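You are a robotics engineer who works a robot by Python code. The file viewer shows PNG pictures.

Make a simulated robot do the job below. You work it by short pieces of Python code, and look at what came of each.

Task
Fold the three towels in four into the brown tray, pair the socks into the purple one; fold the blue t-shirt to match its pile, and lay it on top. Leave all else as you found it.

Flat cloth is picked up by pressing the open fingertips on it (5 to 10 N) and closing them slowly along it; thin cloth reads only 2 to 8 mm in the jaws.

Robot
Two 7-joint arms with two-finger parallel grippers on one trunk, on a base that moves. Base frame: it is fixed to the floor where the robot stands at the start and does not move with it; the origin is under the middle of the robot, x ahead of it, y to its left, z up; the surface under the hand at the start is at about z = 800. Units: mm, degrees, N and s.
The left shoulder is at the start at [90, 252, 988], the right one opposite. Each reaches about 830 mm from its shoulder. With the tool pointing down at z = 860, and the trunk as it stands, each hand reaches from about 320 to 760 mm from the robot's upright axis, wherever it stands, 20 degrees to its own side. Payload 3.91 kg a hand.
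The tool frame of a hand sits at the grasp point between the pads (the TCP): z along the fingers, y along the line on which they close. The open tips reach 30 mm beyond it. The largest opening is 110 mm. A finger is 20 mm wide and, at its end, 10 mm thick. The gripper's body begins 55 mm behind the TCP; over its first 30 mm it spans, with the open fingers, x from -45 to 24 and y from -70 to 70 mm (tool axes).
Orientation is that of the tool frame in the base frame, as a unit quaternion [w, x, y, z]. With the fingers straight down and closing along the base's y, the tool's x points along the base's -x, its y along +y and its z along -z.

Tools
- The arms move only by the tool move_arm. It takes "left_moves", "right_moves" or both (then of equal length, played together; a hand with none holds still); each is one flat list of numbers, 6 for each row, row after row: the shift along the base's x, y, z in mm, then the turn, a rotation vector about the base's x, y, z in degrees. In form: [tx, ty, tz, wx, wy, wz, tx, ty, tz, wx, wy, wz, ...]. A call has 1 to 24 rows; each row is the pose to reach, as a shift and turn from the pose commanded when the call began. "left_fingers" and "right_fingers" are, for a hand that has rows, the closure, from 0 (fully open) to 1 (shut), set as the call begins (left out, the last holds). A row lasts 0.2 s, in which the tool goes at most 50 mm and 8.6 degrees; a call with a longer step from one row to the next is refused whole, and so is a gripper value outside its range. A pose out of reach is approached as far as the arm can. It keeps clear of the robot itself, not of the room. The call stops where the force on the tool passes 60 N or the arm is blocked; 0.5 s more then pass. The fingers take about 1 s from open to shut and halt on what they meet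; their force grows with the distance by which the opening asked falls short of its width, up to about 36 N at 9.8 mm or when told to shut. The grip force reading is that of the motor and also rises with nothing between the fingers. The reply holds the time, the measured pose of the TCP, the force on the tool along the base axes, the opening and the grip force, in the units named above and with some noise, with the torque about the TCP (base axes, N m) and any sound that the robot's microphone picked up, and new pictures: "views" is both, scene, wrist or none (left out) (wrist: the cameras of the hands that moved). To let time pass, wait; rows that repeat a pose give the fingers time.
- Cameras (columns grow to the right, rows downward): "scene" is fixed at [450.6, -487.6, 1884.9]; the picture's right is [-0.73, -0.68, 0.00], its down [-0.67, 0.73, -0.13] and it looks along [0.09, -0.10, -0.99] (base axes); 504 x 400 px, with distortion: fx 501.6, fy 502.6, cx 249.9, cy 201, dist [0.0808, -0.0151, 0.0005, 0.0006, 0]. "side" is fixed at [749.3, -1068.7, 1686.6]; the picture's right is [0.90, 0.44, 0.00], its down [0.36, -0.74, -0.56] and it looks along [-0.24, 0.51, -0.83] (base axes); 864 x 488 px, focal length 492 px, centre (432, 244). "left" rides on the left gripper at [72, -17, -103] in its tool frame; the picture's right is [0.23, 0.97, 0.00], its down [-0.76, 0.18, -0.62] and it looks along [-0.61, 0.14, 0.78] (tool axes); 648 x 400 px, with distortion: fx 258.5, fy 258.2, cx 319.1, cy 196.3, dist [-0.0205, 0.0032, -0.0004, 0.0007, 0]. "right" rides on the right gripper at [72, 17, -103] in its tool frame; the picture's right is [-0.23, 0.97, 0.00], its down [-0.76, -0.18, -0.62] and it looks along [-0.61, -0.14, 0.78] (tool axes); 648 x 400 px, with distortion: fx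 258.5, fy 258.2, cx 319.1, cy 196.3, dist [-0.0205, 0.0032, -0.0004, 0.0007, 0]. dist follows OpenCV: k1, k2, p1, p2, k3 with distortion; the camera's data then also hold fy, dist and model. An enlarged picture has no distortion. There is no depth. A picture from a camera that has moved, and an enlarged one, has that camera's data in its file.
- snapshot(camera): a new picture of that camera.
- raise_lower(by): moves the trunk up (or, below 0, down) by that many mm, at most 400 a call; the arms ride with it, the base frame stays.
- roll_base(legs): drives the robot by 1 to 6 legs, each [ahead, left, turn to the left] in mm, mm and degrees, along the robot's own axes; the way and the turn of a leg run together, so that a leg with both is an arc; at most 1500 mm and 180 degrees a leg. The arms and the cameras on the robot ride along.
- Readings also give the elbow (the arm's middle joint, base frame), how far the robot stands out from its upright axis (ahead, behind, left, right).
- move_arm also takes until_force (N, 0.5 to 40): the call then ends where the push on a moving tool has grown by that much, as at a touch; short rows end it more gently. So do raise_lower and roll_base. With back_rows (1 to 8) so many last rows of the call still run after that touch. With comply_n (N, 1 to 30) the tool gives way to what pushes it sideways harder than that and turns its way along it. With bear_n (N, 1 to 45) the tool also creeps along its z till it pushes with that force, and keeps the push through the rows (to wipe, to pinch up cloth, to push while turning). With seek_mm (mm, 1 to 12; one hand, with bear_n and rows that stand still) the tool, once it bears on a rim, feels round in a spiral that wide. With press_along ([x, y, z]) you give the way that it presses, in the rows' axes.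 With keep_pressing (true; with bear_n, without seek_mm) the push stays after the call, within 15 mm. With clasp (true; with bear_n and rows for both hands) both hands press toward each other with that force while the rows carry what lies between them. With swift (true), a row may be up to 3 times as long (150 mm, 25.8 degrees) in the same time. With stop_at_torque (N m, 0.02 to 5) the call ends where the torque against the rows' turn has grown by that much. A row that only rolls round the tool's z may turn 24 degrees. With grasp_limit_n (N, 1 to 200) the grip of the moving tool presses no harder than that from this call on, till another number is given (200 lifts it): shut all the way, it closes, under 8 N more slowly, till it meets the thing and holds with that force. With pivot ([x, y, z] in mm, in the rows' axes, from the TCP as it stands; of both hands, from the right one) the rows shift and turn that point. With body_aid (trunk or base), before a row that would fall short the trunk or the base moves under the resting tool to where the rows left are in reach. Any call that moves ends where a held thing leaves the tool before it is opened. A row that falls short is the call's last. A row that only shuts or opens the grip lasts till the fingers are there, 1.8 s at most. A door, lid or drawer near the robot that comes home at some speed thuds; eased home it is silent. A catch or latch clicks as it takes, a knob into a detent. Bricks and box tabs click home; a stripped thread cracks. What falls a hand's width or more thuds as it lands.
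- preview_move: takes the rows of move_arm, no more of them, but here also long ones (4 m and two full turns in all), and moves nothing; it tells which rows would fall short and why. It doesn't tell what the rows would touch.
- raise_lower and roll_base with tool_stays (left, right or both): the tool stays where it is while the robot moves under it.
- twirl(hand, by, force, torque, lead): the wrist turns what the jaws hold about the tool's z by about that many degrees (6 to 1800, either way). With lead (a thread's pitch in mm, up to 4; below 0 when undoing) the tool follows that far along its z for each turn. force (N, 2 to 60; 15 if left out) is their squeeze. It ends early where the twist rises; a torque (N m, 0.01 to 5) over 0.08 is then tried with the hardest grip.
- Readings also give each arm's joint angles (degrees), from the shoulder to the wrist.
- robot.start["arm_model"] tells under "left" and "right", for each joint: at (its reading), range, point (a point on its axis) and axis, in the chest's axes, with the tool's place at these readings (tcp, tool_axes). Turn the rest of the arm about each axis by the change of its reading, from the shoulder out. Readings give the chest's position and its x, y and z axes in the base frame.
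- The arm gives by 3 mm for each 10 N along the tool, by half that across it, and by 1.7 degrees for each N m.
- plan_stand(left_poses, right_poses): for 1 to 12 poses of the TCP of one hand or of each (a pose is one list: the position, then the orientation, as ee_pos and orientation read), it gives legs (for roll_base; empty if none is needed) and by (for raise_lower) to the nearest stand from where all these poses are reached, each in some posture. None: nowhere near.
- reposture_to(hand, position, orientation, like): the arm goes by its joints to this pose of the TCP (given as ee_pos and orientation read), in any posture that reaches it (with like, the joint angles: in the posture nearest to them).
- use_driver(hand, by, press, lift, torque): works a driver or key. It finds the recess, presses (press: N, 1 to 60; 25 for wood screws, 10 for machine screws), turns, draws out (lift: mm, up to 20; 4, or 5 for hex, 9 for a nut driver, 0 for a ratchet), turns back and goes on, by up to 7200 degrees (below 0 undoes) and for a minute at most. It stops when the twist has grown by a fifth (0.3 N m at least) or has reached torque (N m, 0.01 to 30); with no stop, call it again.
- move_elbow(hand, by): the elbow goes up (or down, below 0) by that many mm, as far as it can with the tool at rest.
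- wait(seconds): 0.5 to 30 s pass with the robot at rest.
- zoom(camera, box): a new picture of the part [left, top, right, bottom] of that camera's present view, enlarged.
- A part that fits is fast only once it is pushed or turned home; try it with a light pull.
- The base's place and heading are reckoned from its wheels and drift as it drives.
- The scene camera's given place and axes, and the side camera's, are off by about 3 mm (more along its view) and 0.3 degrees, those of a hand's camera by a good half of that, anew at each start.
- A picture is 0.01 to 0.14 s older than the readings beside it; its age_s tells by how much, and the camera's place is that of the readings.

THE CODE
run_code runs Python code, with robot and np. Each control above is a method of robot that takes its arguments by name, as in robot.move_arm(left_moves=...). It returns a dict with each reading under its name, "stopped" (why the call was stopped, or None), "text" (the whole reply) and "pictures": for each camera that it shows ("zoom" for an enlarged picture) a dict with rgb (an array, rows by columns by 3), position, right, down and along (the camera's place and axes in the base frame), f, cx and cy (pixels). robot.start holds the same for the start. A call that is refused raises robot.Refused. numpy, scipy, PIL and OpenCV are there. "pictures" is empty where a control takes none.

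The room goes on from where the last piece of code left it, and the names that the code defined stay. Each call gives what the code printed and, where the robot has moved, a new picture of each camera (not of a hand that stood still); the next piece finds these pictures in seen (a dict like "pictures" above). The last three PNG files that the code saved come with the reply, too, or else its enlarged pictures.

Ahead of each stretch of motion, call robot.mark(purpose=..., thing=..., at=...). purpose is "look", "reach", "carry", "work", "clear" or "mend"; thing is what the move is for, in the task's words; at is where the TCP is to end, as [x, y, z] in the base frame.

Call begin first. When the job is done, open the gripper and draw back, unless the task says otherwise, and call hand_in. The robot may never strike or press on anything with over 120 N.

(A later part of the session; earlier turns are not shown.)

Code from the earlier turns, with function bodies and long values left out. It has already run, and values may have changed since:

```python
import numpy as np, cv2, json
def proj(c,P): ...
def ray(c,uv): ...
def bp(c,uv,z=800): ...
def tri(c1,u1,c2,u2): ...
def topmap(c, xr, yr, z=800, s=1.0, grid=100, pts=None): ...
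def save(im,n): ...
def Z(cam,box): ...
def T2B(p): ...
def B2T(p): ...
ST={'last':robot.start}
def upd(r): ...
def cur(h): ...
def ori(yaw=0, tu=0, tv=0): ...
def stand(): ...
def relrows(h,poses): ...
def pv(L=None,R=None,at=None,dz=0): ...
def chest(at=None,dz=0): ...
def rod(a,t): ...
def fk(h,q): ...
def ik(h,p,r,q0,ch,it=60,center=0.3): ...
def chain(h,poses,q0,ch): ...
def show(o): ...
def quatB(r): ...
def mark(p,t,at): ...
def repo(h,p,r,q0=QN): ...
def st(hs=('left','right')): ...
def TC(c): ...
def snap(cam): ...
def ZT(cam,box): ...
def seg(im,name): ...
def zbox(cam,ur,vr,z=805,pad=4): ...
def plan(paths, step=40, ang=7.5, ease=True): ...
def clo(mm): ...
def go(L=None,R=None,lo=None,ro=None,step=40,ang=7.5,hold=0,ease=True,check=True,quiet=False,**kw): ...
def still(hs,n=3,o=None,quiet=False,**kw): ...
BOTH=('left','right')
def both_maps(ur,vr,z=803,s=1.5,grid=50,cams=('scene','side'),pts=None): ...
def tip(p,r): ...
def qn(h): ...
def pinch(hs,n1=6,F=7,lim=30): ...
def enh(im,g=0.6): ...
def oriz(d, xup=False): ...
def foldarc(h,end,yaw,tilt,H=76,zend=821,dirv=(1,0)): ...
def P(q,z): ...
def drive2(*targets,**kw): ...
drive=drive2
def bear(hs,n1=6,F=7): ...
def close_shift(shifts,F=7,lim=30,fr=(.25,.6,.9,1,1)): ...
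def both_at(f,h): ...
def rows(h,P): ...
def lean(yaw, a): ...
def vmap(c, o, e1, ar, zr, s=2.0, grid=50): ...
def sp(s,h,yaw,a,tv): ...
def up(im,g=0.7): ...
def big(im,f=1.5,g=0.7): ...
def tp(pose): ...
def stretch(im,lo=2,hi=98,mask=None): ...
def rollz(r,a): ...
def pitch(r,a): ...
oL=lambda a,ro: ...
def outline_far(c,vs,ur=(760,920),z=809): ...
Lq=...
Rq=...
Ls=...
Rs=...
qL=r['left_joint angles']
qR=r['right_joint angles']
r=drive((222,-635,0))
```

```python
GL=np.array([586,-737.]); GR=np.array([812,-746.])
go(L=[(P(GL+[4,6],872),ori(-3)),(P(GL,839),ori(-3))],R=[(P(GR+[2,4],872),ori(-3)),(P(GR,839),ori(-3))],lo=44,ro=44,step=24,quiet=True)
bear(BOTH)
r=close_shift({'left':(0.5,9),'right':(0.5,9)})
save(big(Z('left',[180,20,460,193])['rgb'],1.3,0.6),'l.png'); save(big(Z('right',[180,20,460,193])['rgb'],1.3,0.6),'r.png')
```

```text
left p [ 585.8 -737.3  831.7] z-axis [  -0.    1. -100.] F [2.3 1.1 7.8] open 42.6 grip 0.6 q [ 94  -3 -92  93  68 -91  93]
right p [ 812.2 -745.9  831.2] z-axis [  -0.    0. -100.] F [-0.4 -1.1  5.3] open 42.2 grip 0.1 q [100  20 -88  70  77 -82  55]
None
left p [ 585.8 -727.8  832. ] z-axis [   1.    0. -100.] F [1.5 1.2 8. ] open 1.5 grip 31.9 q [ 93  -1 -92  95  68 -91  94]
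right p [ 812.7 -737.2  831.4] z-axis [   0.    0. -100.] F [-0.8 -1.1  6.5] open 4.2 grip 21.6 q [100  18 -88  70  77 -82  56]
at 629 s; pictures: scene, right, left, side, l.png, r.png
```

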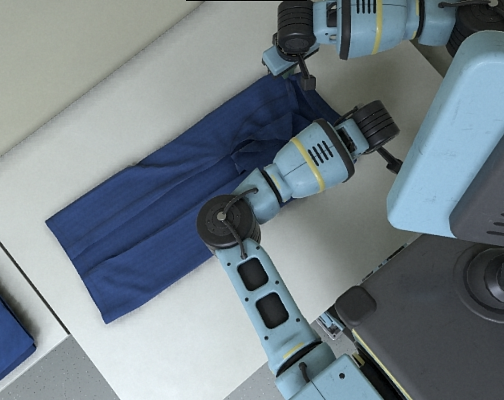

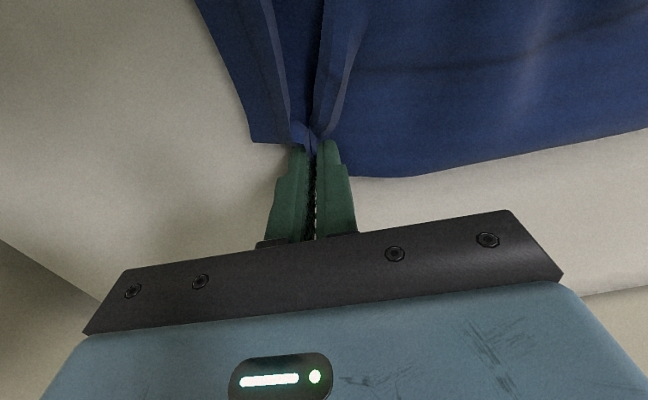

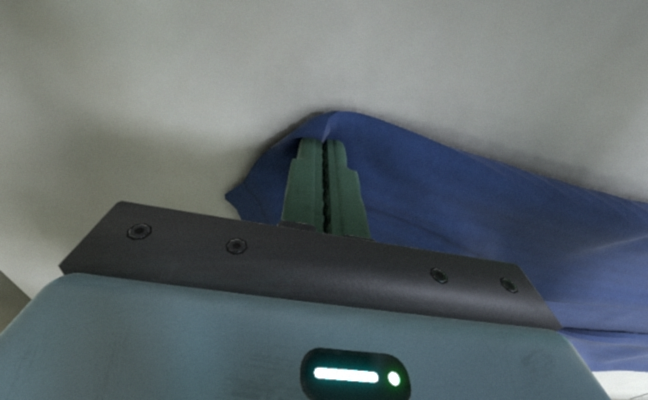

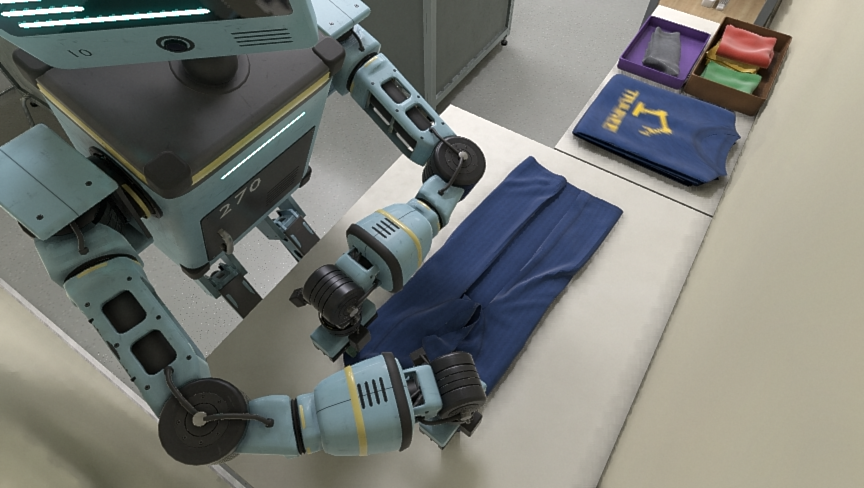

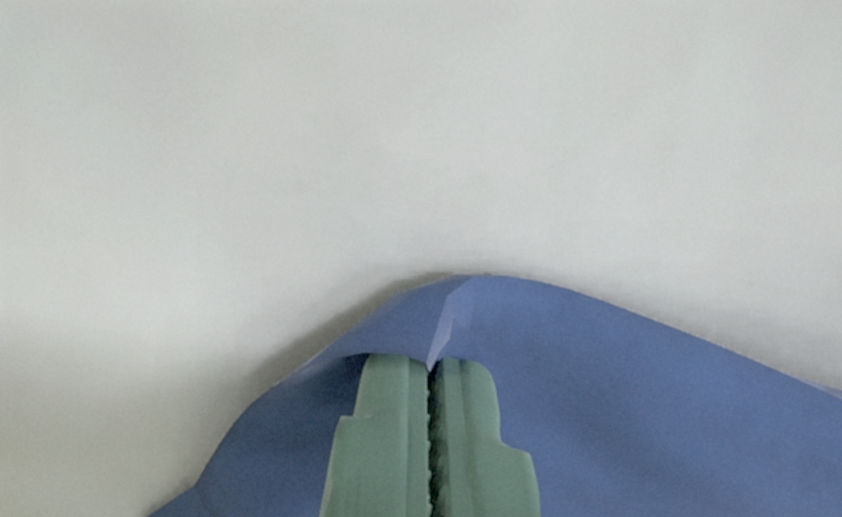

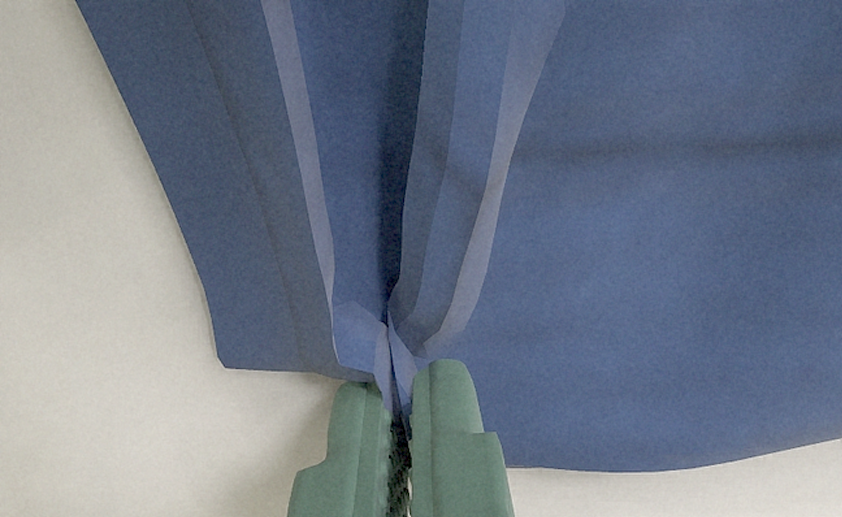

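```python
pl=cur('left')[0].copy(); pr=cur('right')[0].copy()
tl=pl[:2].copy(); tr=pr[:2].copy(); ax=np.array([np.cos(np.radians(87.2)),np.sin(np.radians(87.2))])
def hf(d,z,tuL,tuR,tv=0): return tip(P(tl+ax*d,z),ori(-3,tuL,tv)),tip(P(tr+ax*d,z),ori(-3,tuR,tv))
W_=[hf(2,830,0,2),hf(12,880,0,6),hf(45,955,2,14,-4),hf(92,1015,4,20,-8)]
show(chain('left',[w[0] for w in W_],ST['last']['left_joint angles'],chest())); show(chain('right',[w[1] for w in W_],ST['last']['right_joint angles'],chest()))
mark('work','fold the blue t-shirt in half',P(tr+ax*590,845))
r=go(L=[w[0] for w in W_[:2]],R=[w[1] for w in W_[:2]],step=20)
save(big(Z('left',[150,0,470,198])['rgb'],1.3,0.6),'l.png')
```

```text
[ 107   -2 -101   97   81  -81   97] err 0 margin 21 [ 611. -423. 1103.]
    [ 116    0 -100  101   89  -80   98] err 0 margin 23 [ 616. -413. 1151.]
    [125   8 -95 111  95 -79  99] err 0 margin 31 [ 612. -363. 1209.]
    [130  20 -90 120 100 -80  97] err 0 margin 24 [ 595. -297. 1238.]
    [107  20 -96  74  83 -79  59] err 0 margin 36 [ 610. -968. 1106.]
    [113  21 -97  80  85 -79  64] err 0 margin 36 [ 612. -974. 1140.]
    [123  16 -99  83  84 -83  72] err 0 margin 32 [ 615. -947. 1195.]
    [ 130    7 -100   79   85  -87   75] err 0 margin 28 [ 613. -895. 1236.]
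left p [ 586.  -715.8  906.9] z-axis [  -1.   -0. -100.] F [2.1 0.4 0. ] open 1.5 grip 31.8 q [ 98   0 -85 101  75 -98  96]
right p [ 809.5 -724.8  906.6] z-axis [  10.   -0. -100.] F [-0.4 -0.1  0. ] open 3.4 grip 36.0 q [105  20 -85  80  76 -88  62]
at 630 s; pictures: scene, right, left, side, l.png
```

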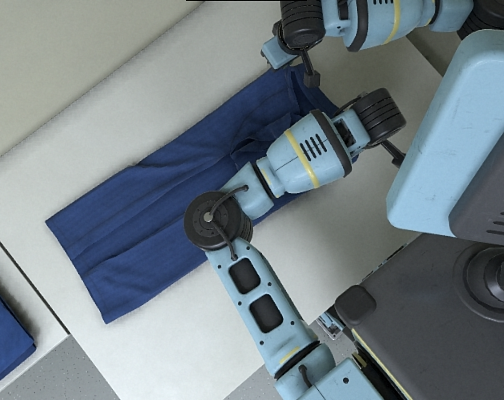

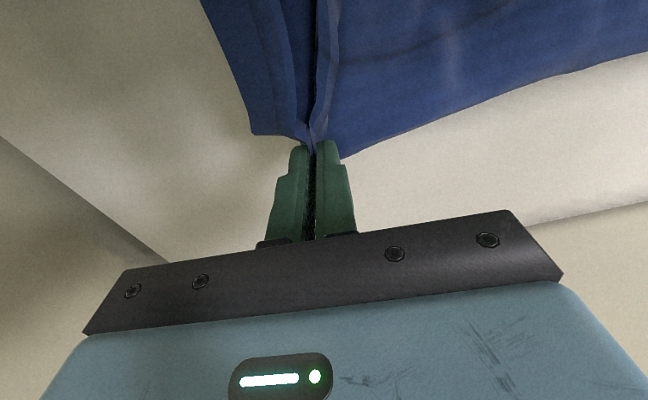

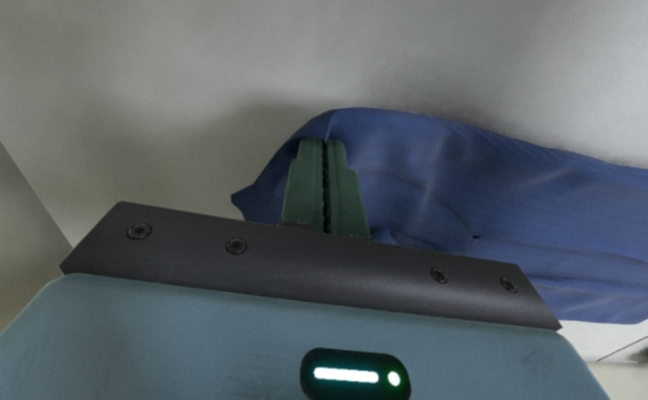

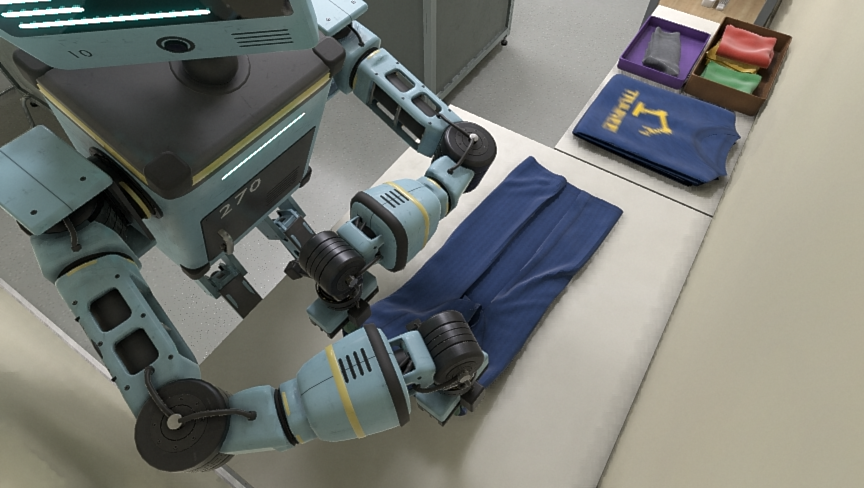

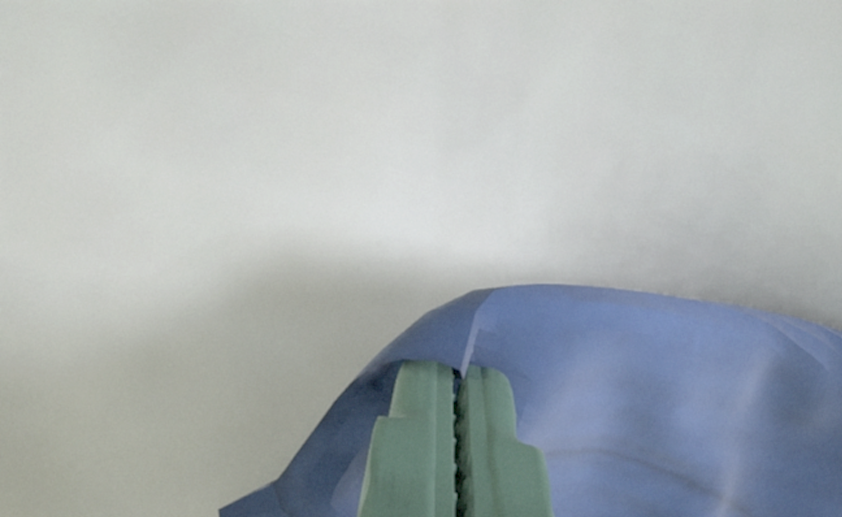

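```python
mark('mend','the near shoulder of the blue t-shirt',P(tl,831))
W_=[hf(2,835,0,2),hf(-2,807,0,0)]
go(L=[w[0] for w in W_],R=[w[1] for w in W_],step=22,quiet=True)
still(('left',),n=2,o=46,quiet=True)
go(L=[tip(P(tl+[0,-2],822),ori(-3,0,2.5))],quiet=True)
save(up(topmap(snap('left'),(530,680),(-800,-660),z=804,s=5,grid=20),0.6),'m2.png'); st()
```

```text
left p [ 585.6 -731.7  851.6] z-axis [  -0.    4. -100.] F [ 1.3  0.6 -0.1] open 46.0 grip 0.1 q [ 95  -4 -90  94  70 -95  94]
right p [ 812.7 -739.9  837.2] z-axis [   0.    0. -100.] F [0.1 0.3 1. ] open 3.4 grip 36.2 q [100  19 -87  70  77 -84  55]
at 634 s; pictures: scene, right, left, side, m2.png
```

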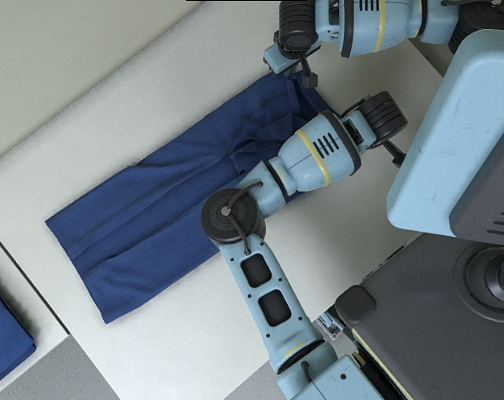

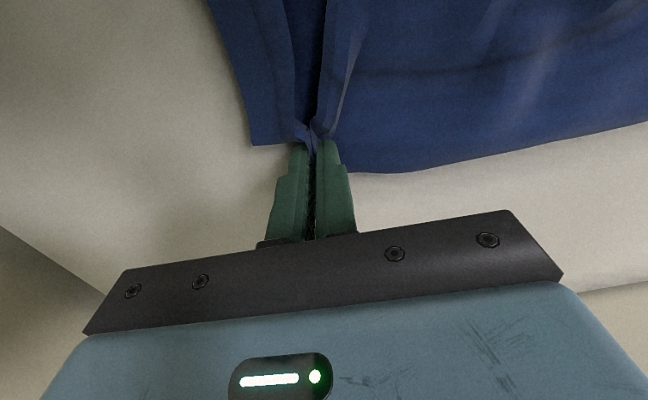

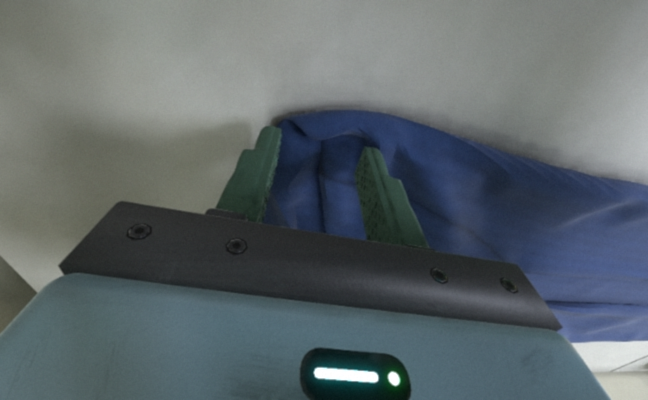

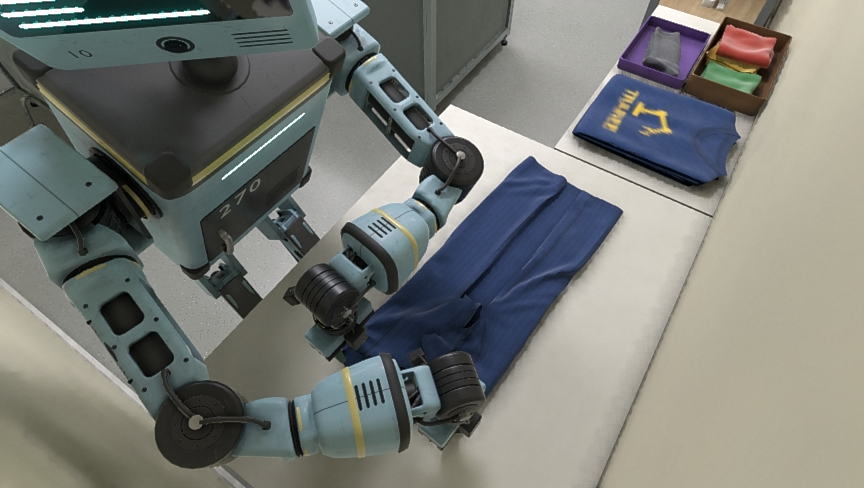

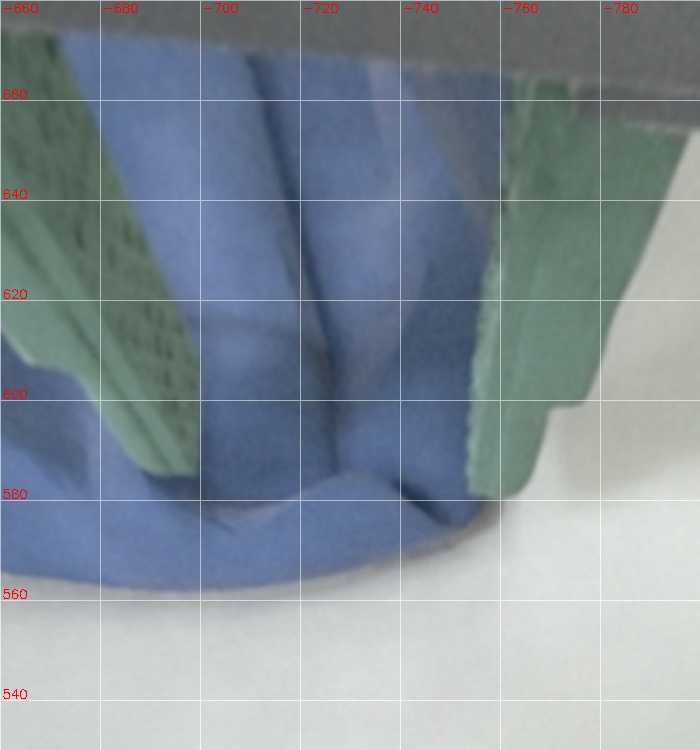

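```python
go(L=[tip([589,-724,808],ori(-3,0,1.8))],quiet=True)
bear(('left',),F=8)
r=close_shift({'left':(0,0)},F=8,fr=(1,1,1,1,1))
save(big(Z('left',[180,20,460,193])['rgb'],1.3,0.6),'l.png')
```

```text
left p [ 589.1 -724.7  831.1] z-axis [   0.    3. -100.] F [1.4 1.4 8. ] open 46.0 grip 0.0 q [ 93  -2 -92  94  68 -92  93]
None
left p [ 589.3 -725.3  831.6] z-axis [   0.    3. -100.] F [1.6 1.2 7.8] open 4.2 grip 32.8 q [ 93  -2 -92  94  68 -92  93]
at 638 s; pictures: scene, left, side, l.png
```

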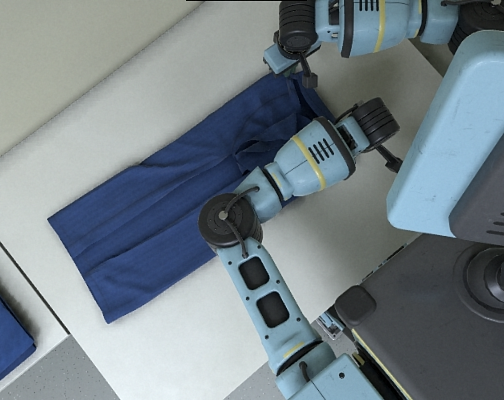

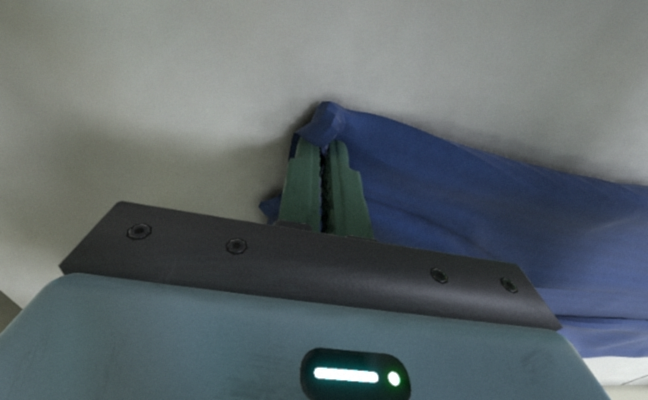

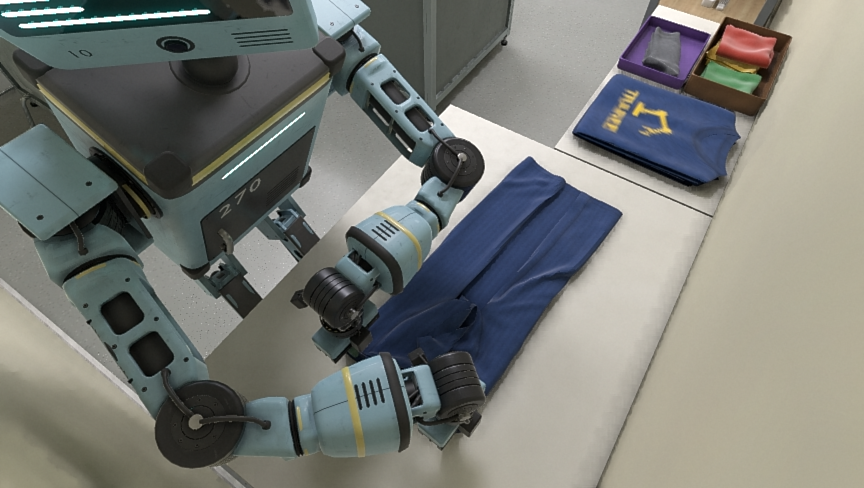

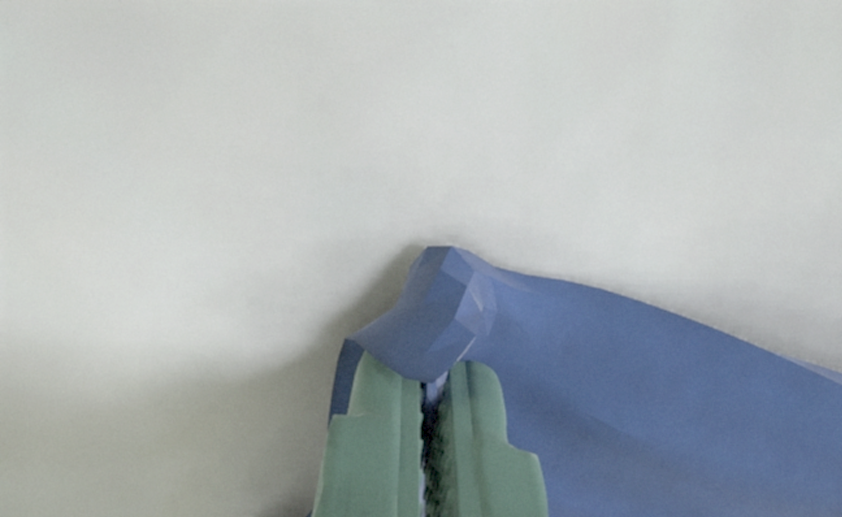

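```python
tl=np.array([589.,-724]); tr=np.array([812.5,-738])
W_=[hf(3,832,0,2),hf(14,882,0,6),hf(47,957,2,14,-4),hf(95,1017,4,20,-8)]
mark('work','fold the blue t-shirt in half',P(tr+ax*590,845))
r=go(L=[w[0] for w in W_],R=[w[1] for w in W_],step=26)
s=stand(); r=drive((s[0]+ax[0]*400,s[1]+ax[1]*400,s[2])); st()
save(big(Z('side',[330,60,720,400])['rgb'],1.6,0.6),'a.png')
save(up(both_maps((520,920),(-620,-60),z=809,s=1.4,grid=50),0.6),'m.png')
```

```text
left p [ 591.6 -624.1 1043.6] z-axis [  7. -14. -99.] F [ 2.6  0.6 -0.6] open 3.8 grip 32.5 q [114  19 -74 120  91 -97  97]
right p [ 807.3 -638.9 1044.4] z-axis [ 34. -14. -93.] F [-0.3 -0.3  0. ] open 3.4 grip 36.5 q [120   7 -85  78  72 -97  73]
drive [[ 24. 399.   0.]] None -> stand [ 248.1 -232.3    0.4]
left p [ 612.3 -219.3 1043.1] z-axis [  7. -14. -99.] F [1.6 0.5 0. ] open 3.8 grip 32.7 q [114  19 -74 120  91 -97  97]
right p [ 827.8 -234.8 1044.2] z-axis [ 34. -14. -93.] F [-0.3 -0.3  0.1] open 3.4 grip 35.9 q [120   7 -85  78  72 -97  73]
at 646 s; pictures: scene, right, left, side, a.png, m.png
```

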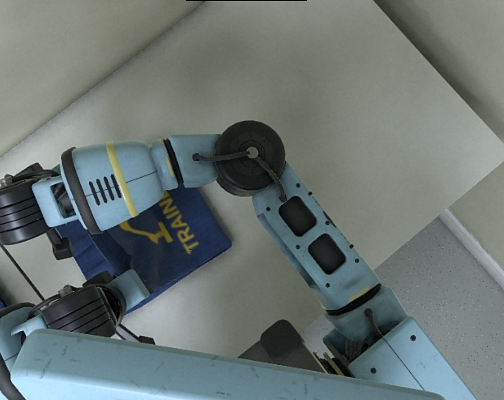

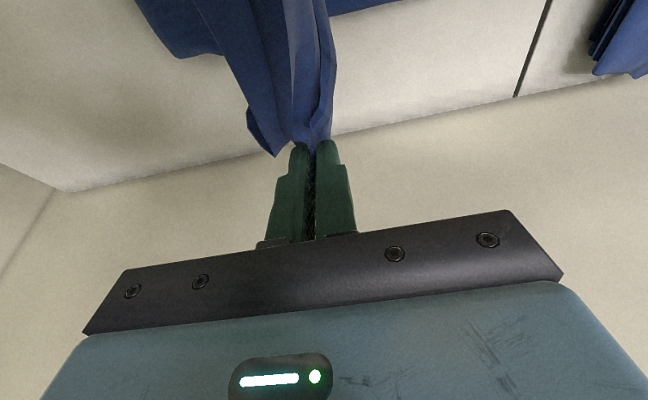

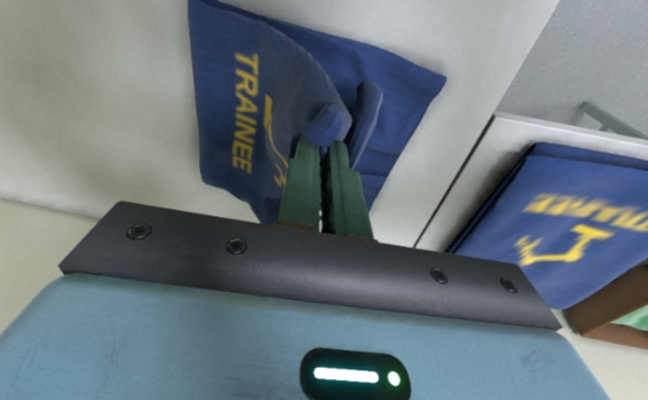

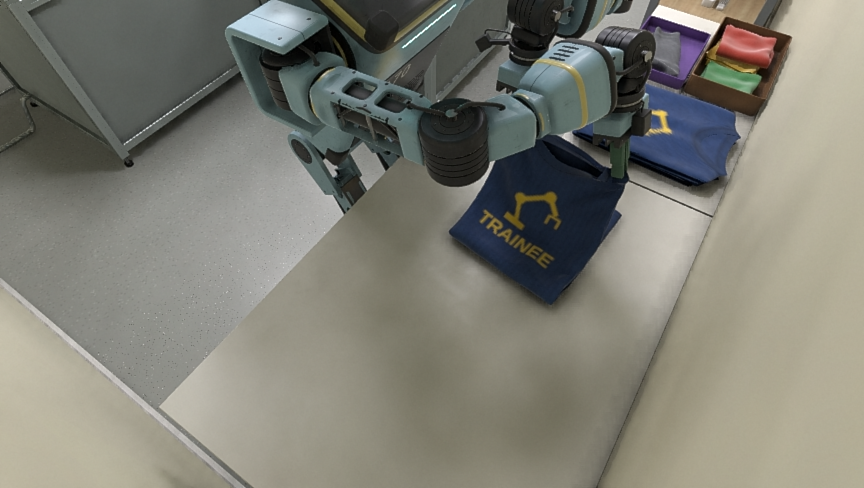

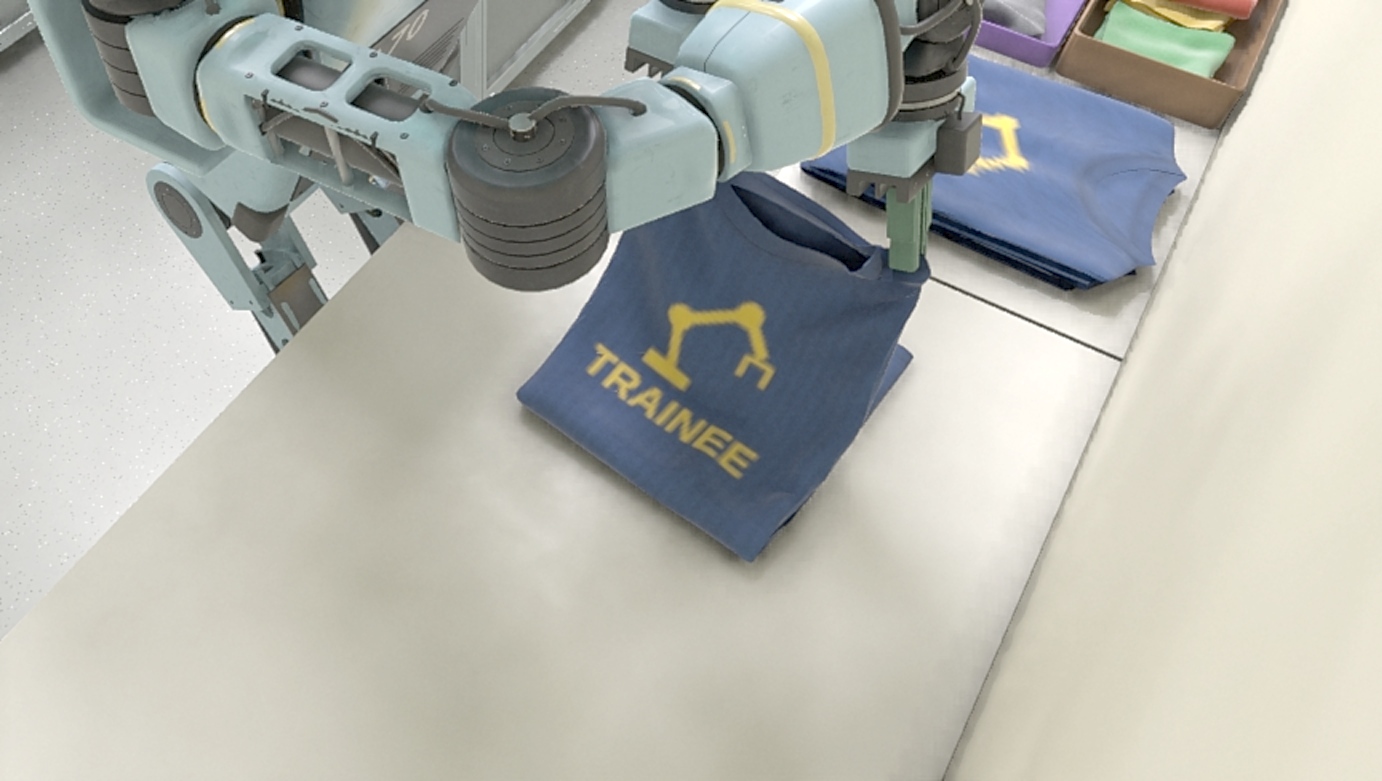

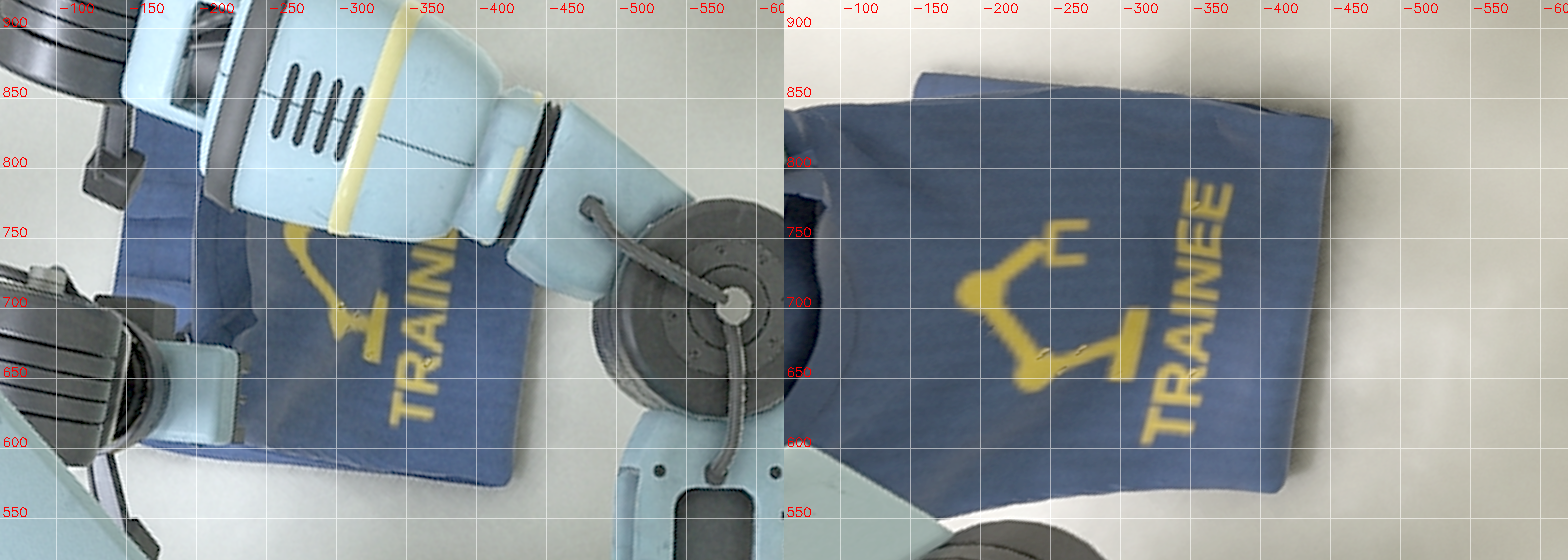

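```python
save(up(np.hstack([topmap(snap(c),(560,920),(-480,-60),z=805,s=2,grid=20) for c in('left','right')]),0.6),'m2.png')
cl=snap('left'); print('hem near',bp(cl,np.array((447,77.)),805),'fold far',bp(cl,np.array((202,180.)),808))
```

```text
hem near [ 604.6 -103.   805. ] fold far [ 854.3 -430.5  808. ]
at 646 s; pictures: m2.png
```

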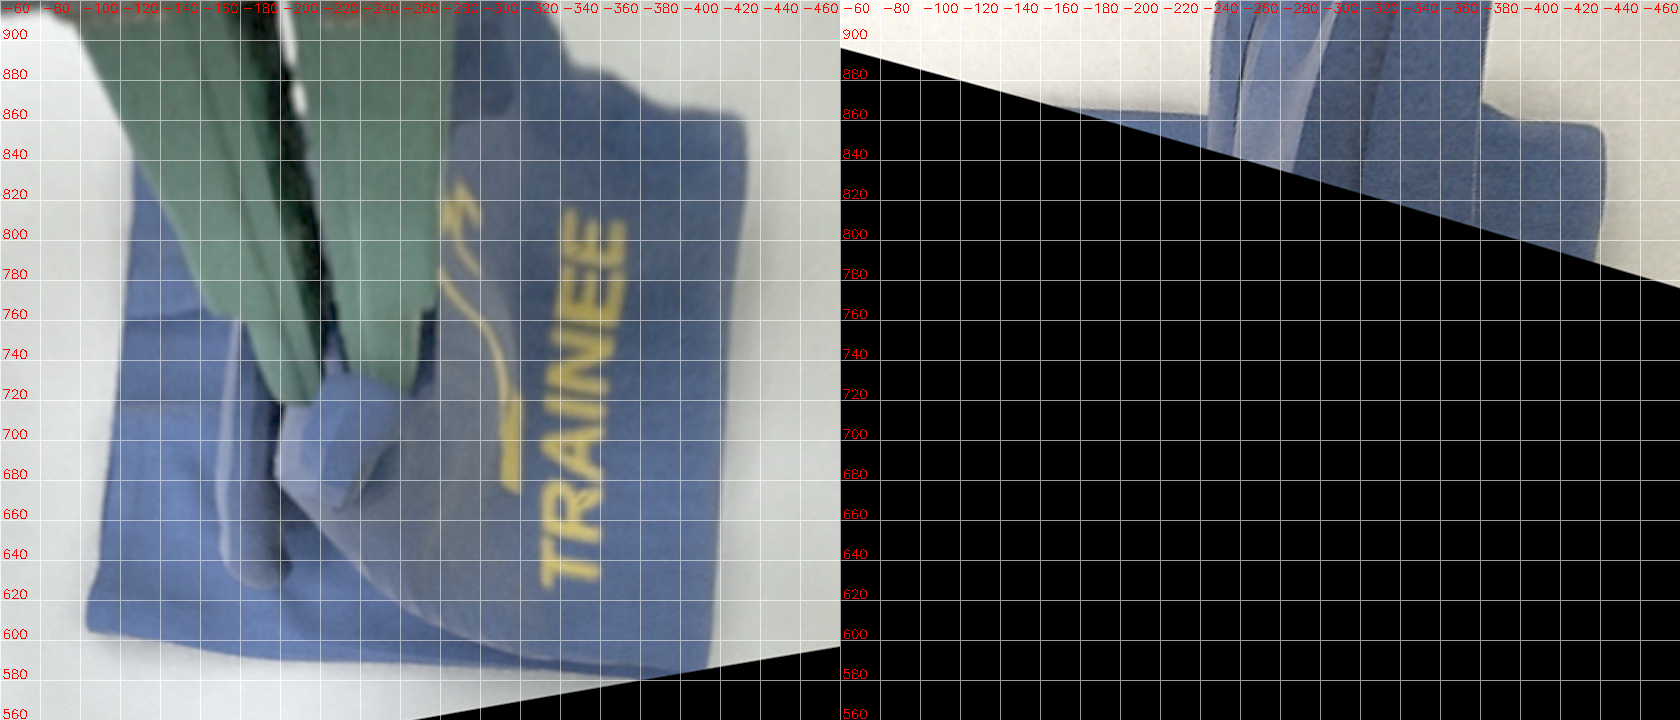

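```python
Lq=[tip([617,-195,950],ori(-4,3,-10)),tip([620,-160,880],ori(-4,1,-14)),tip([621,-141,824],ori(-4,0,-16))]
Rq=[tip([840,-208,952],ori(-4,16,-10)),tip([842,-172,881],ori(-4,10,-12)),tip([843,-154,824],ori(-4,6,-14))]
show(chain('left',Lq,ST['last']['left_joint angles'],chest())); show(chain('right',Rq,ST['last']['right_joint angles'],chest()))
r=go(L=Lq,R=Rq,step=22)
save(big(Z('side',[420,100,660,330])['rgb'],1.6,0.6),'a.png')
save(up(both_maps((520,920),(-520,-40),z=812,s=1.6,grid=50),0.6),'m.png')
save(up(np.hstack([topmap(snap(c),(560,920),(-260,-40),z=808,s=2.4,grid=20) for c in('left','right')]),0.6),'m2.png')
```

```text
[121  28 -93 125  89 -77  93] err 0 margin 19 [ 612.  151. 1182.]
    [109  37 -95 127  80 -72  86] err 0 margin 17 [ 586.  199. 1119.]
    [ 98  41 -94 125  72 -69  80] err 0 margin 19 [ 561.  220. 1072.]
    [ 122   -1 -100   68   82  -87   74] err 0 margin 22 [ 640. -444. 1191.]
    [112 -13 -98  46  78 -88  65] err 0 margin 10 [ 626. -375. 1131.]
    [102 -23 -90  13  67 -86  50] err 105 margin 0 [ 596. -323. 1088.]
PREVIEW: right hand would fall short: row 9, 10, 11 (row 9: the arm would meet the robot's body; short by 7.0 mm and 0.0 degrees; no clear posture reaches the last pose from here; it does with the base 100.0 mm ahead and 0.0 to the left; it does with the tool turned by [29.0, -6.0, 4.0] degrees about the base axes; with body_aid the robot looks for a place from which the rows are in reach)
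Traceback (most recent call last):
  File "code188", line 4, in <module>
    r=go(L=Lq,R=Rq,step=22)
  File "code12", line 36, in go
    if 'short' in t and 'would fall short' in t: print('PREVIEW:',t); raise RuntimeError('preview short')
                                                                      ^^^^^^^^^^^^^^^^^^^^^^^^^^^^^^^^^^^
RuntimeError: preview short
at 646 s; pictures: scene, side
```

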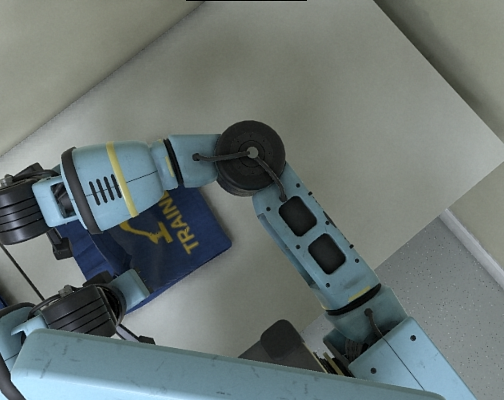

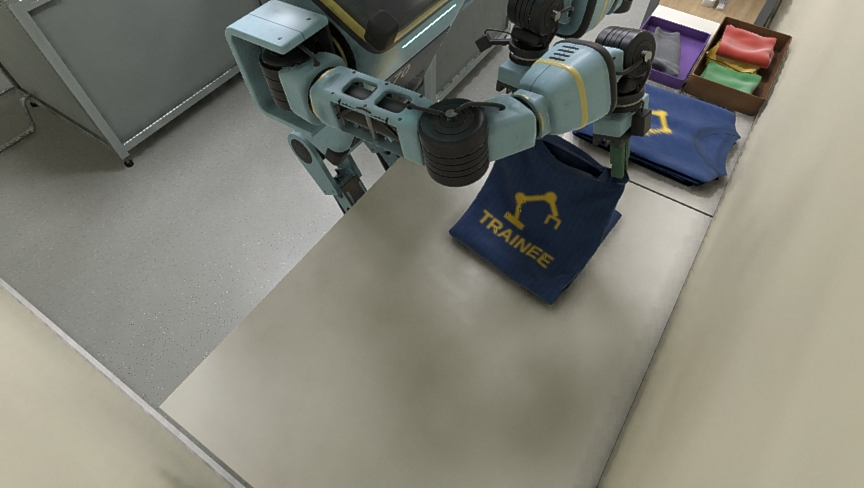

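```python
ch=chest((262,-105,4))
show(chain('left',[cur('left')]+Lq,ST['last']['left_joint angles'],ch)); show(chain('right',[cur('right')]+Rq,ST['last']['right_joint angles'],ch))
r=drive((262,-115,3),tool_stays='both'); st()
r=go(L=Lq,R=Rq,step=22)
save(big(Z('side',[420,100,660,330])['rgb'],1.6,0.6),'a.png')
save(up(both_maps((520,920),(-520,-40),z=812,s=1.6,grid=50),0.6),'m.png')
save(up(np.hstack([topmap(snap(c),(560,920),(-260,-40),z=808,s=2.4,grid=20) for c in('left','right')]),0.6),'m2.png')
```

```text
[130  -5 -89  99 100 -80  97] err 0 margin 18 [ 624.  115. 1241.]
    [122   1 -93 106  90 -76  98] err 0 margin 24 [ 636.  149. 1190.]
    [110   9 -96 112  79 -72  95] err 0 margin 32 [ 633.  200. 1120.]
    [100  14 -96 111  71 -70  91] err 0 margin 33 [ 617.  227. 1065.]
    [ 132   33 -100  101   82  -88   75] err 0 margin 27 [ 634. -489. 1233.]
    [ 126   26 -103   95   81  -86   78] err 0 margin 29 [ 655. -449. 1205.]
    [ 118   17 -104   83   81  -85   76] err 0 margin 30 [ 671. -396. 1161.]
    [ 110   10 -104   71   79  -85   72] err 0 margin 30 [ 672. -359. 1119.]
drive [[ 17. 117.   3.]] None -> stand [ 260.2 -109.1    3.2]
left p [ 611.2 -212.5 1042.6] z-axis [  7. -14. -99.] F [ 2.   0.5 -0.1] open 3.8 grip 32.2 q [116  -4 -77 102  88 -96  99]
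right p [ 827.2 -227.7 1043.7] z-axis [ 33. -14. -93.] F [-0.4 -0.3  0.1] open 3.4 grip 35.7 q [119  30 -83  99  73 -99  72]
left p [ 620.7 -132.4  853.3] z-axis [  0. -27. -96.] F [1.1 1.  2.8] open 3.8 grip 32.8 q [ 95  16 -91 113  68 -76  89]
right p [ 839.4 -147.3  853.7] z-axis [ 11. -24. -96.] F [ 0.1 -0.3  1.7] open 3.4 grip 35.7 q [103   9 -92  70  68 -92  69]
at 652 s; pictures: scene, right, left, side, a.png, m.png, m2.png
```

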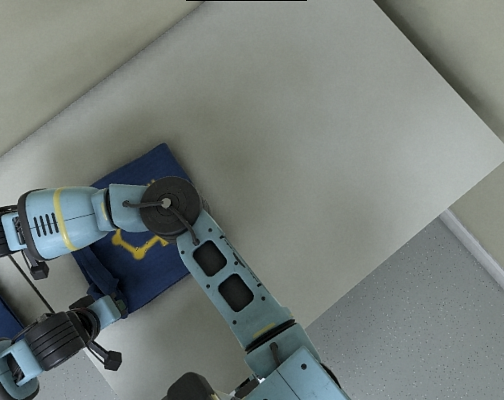

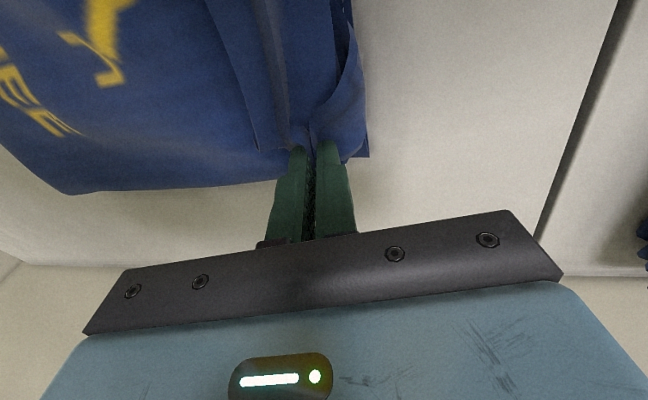

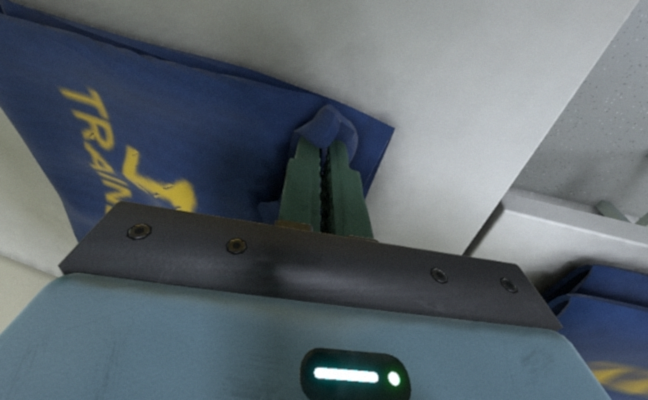

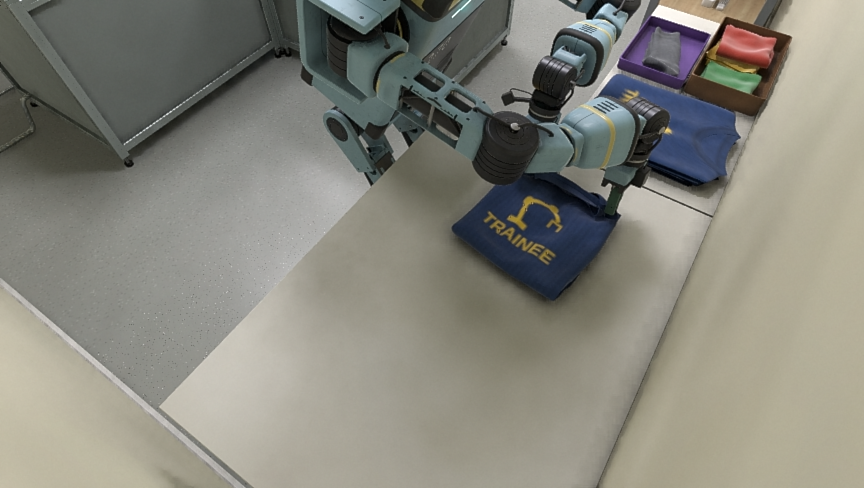

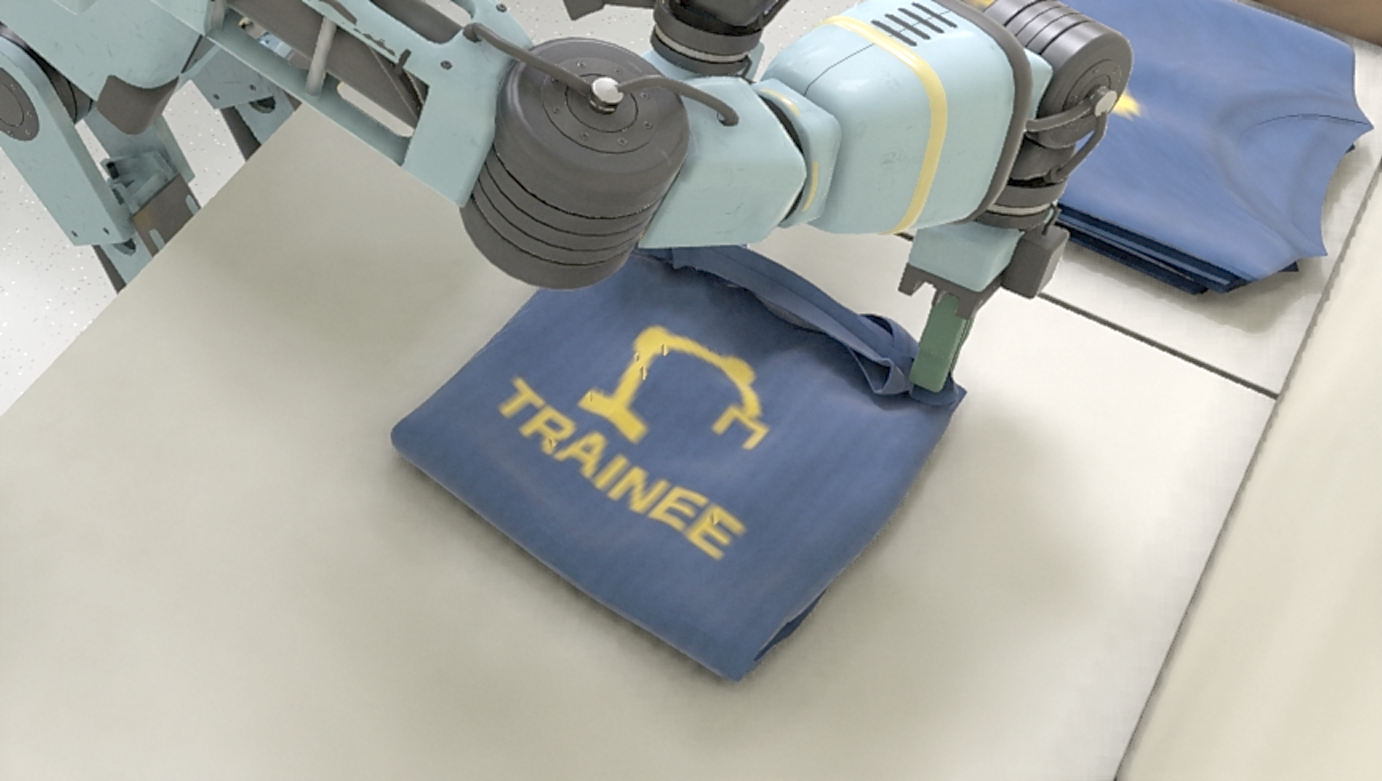

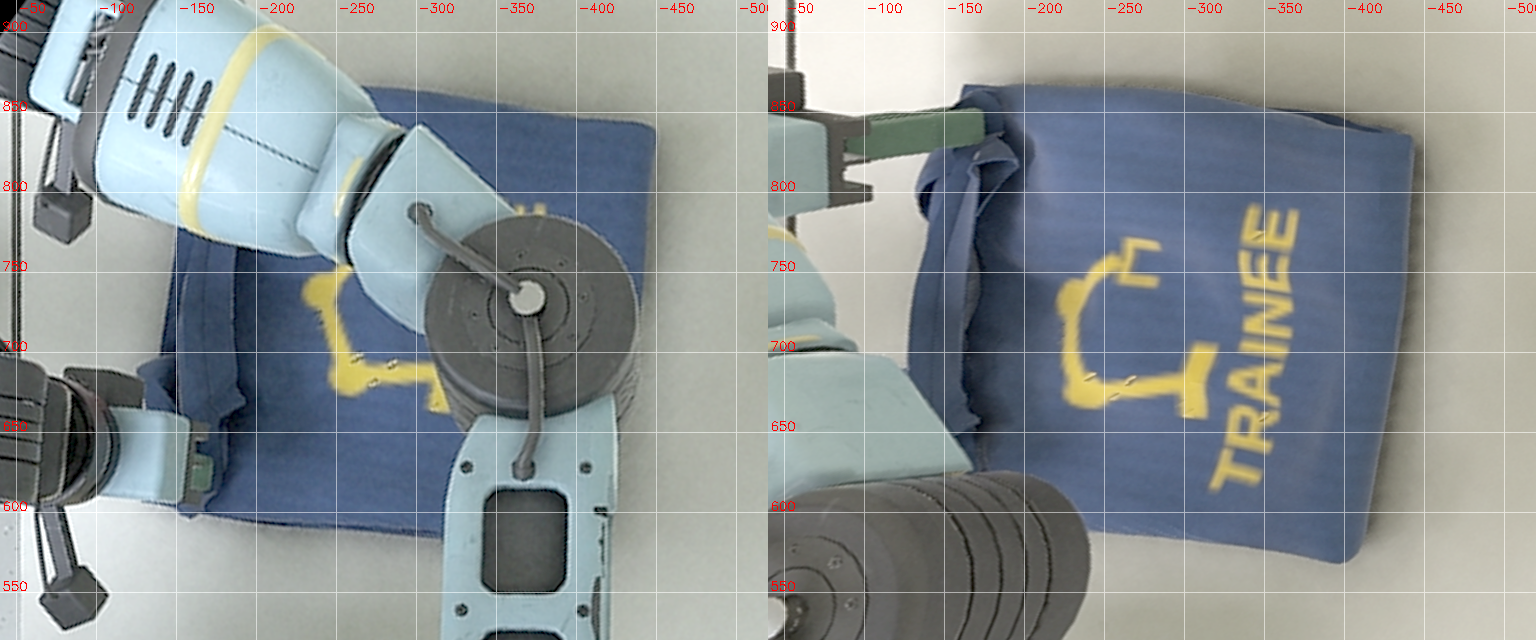

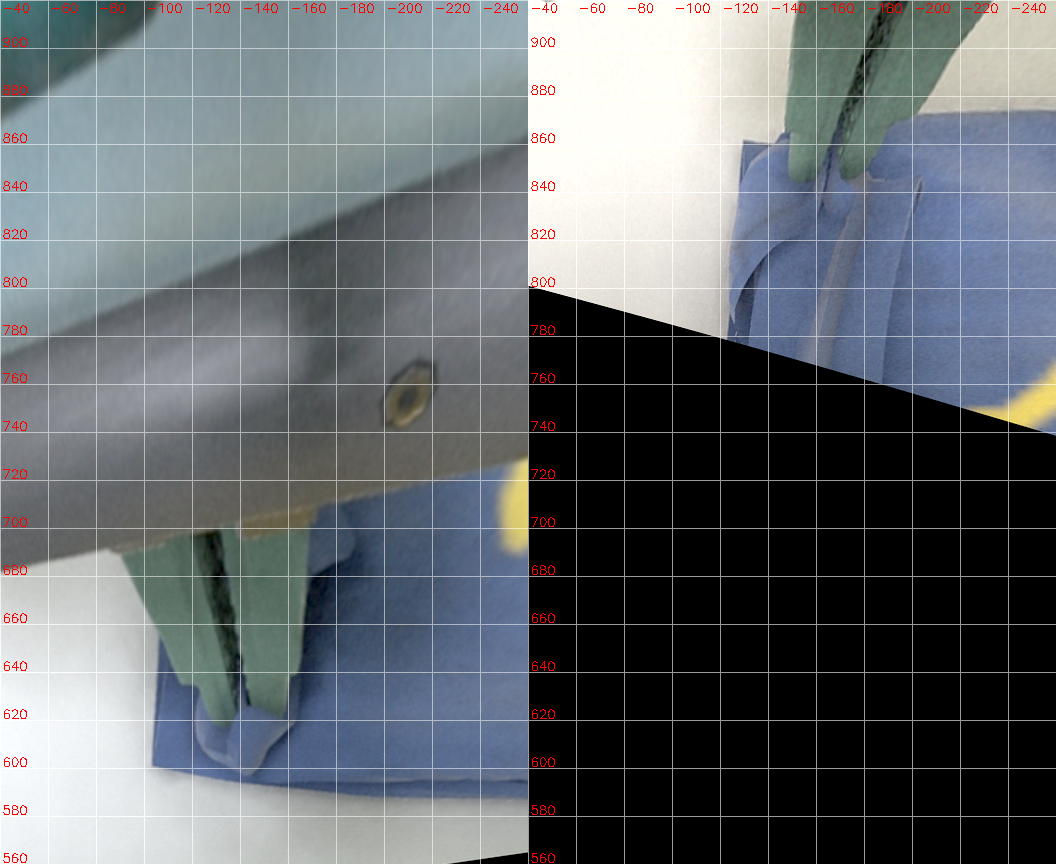

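```python
st(['left','right'])
```

```text
left p [ 620.7 -132.4  853.3] z-axis [  0. -27. -96.] F [1.1 1.  2.8] open 3.8 grip 32.8 q [ 95  16 -91 113  68 -76  89]
right p [ 839.4 -147.3  853.7] z-axis [ 11. -24. -96.] F [ 0.1 -0.3  1.7] open 3.4 grip 35.7 q [103   9 -92  70  68 -92  69]
at 652 s; pictures: none, as the robot has not moved
```

```python
m=both_maps((520,940),(-500,0),z=812,s=1.6)
save(m,'a.png')
l=snap('left'); r_=snap('right')
save(np.hstack([l['rgb'],r_['rgb']]),'b.png')
c=zbox('side',(520,940),(-500,0),820)
save(c['rgb'],'c.png')
```

```text
at 652 s; pictures: a.png, b.png, c.png
```

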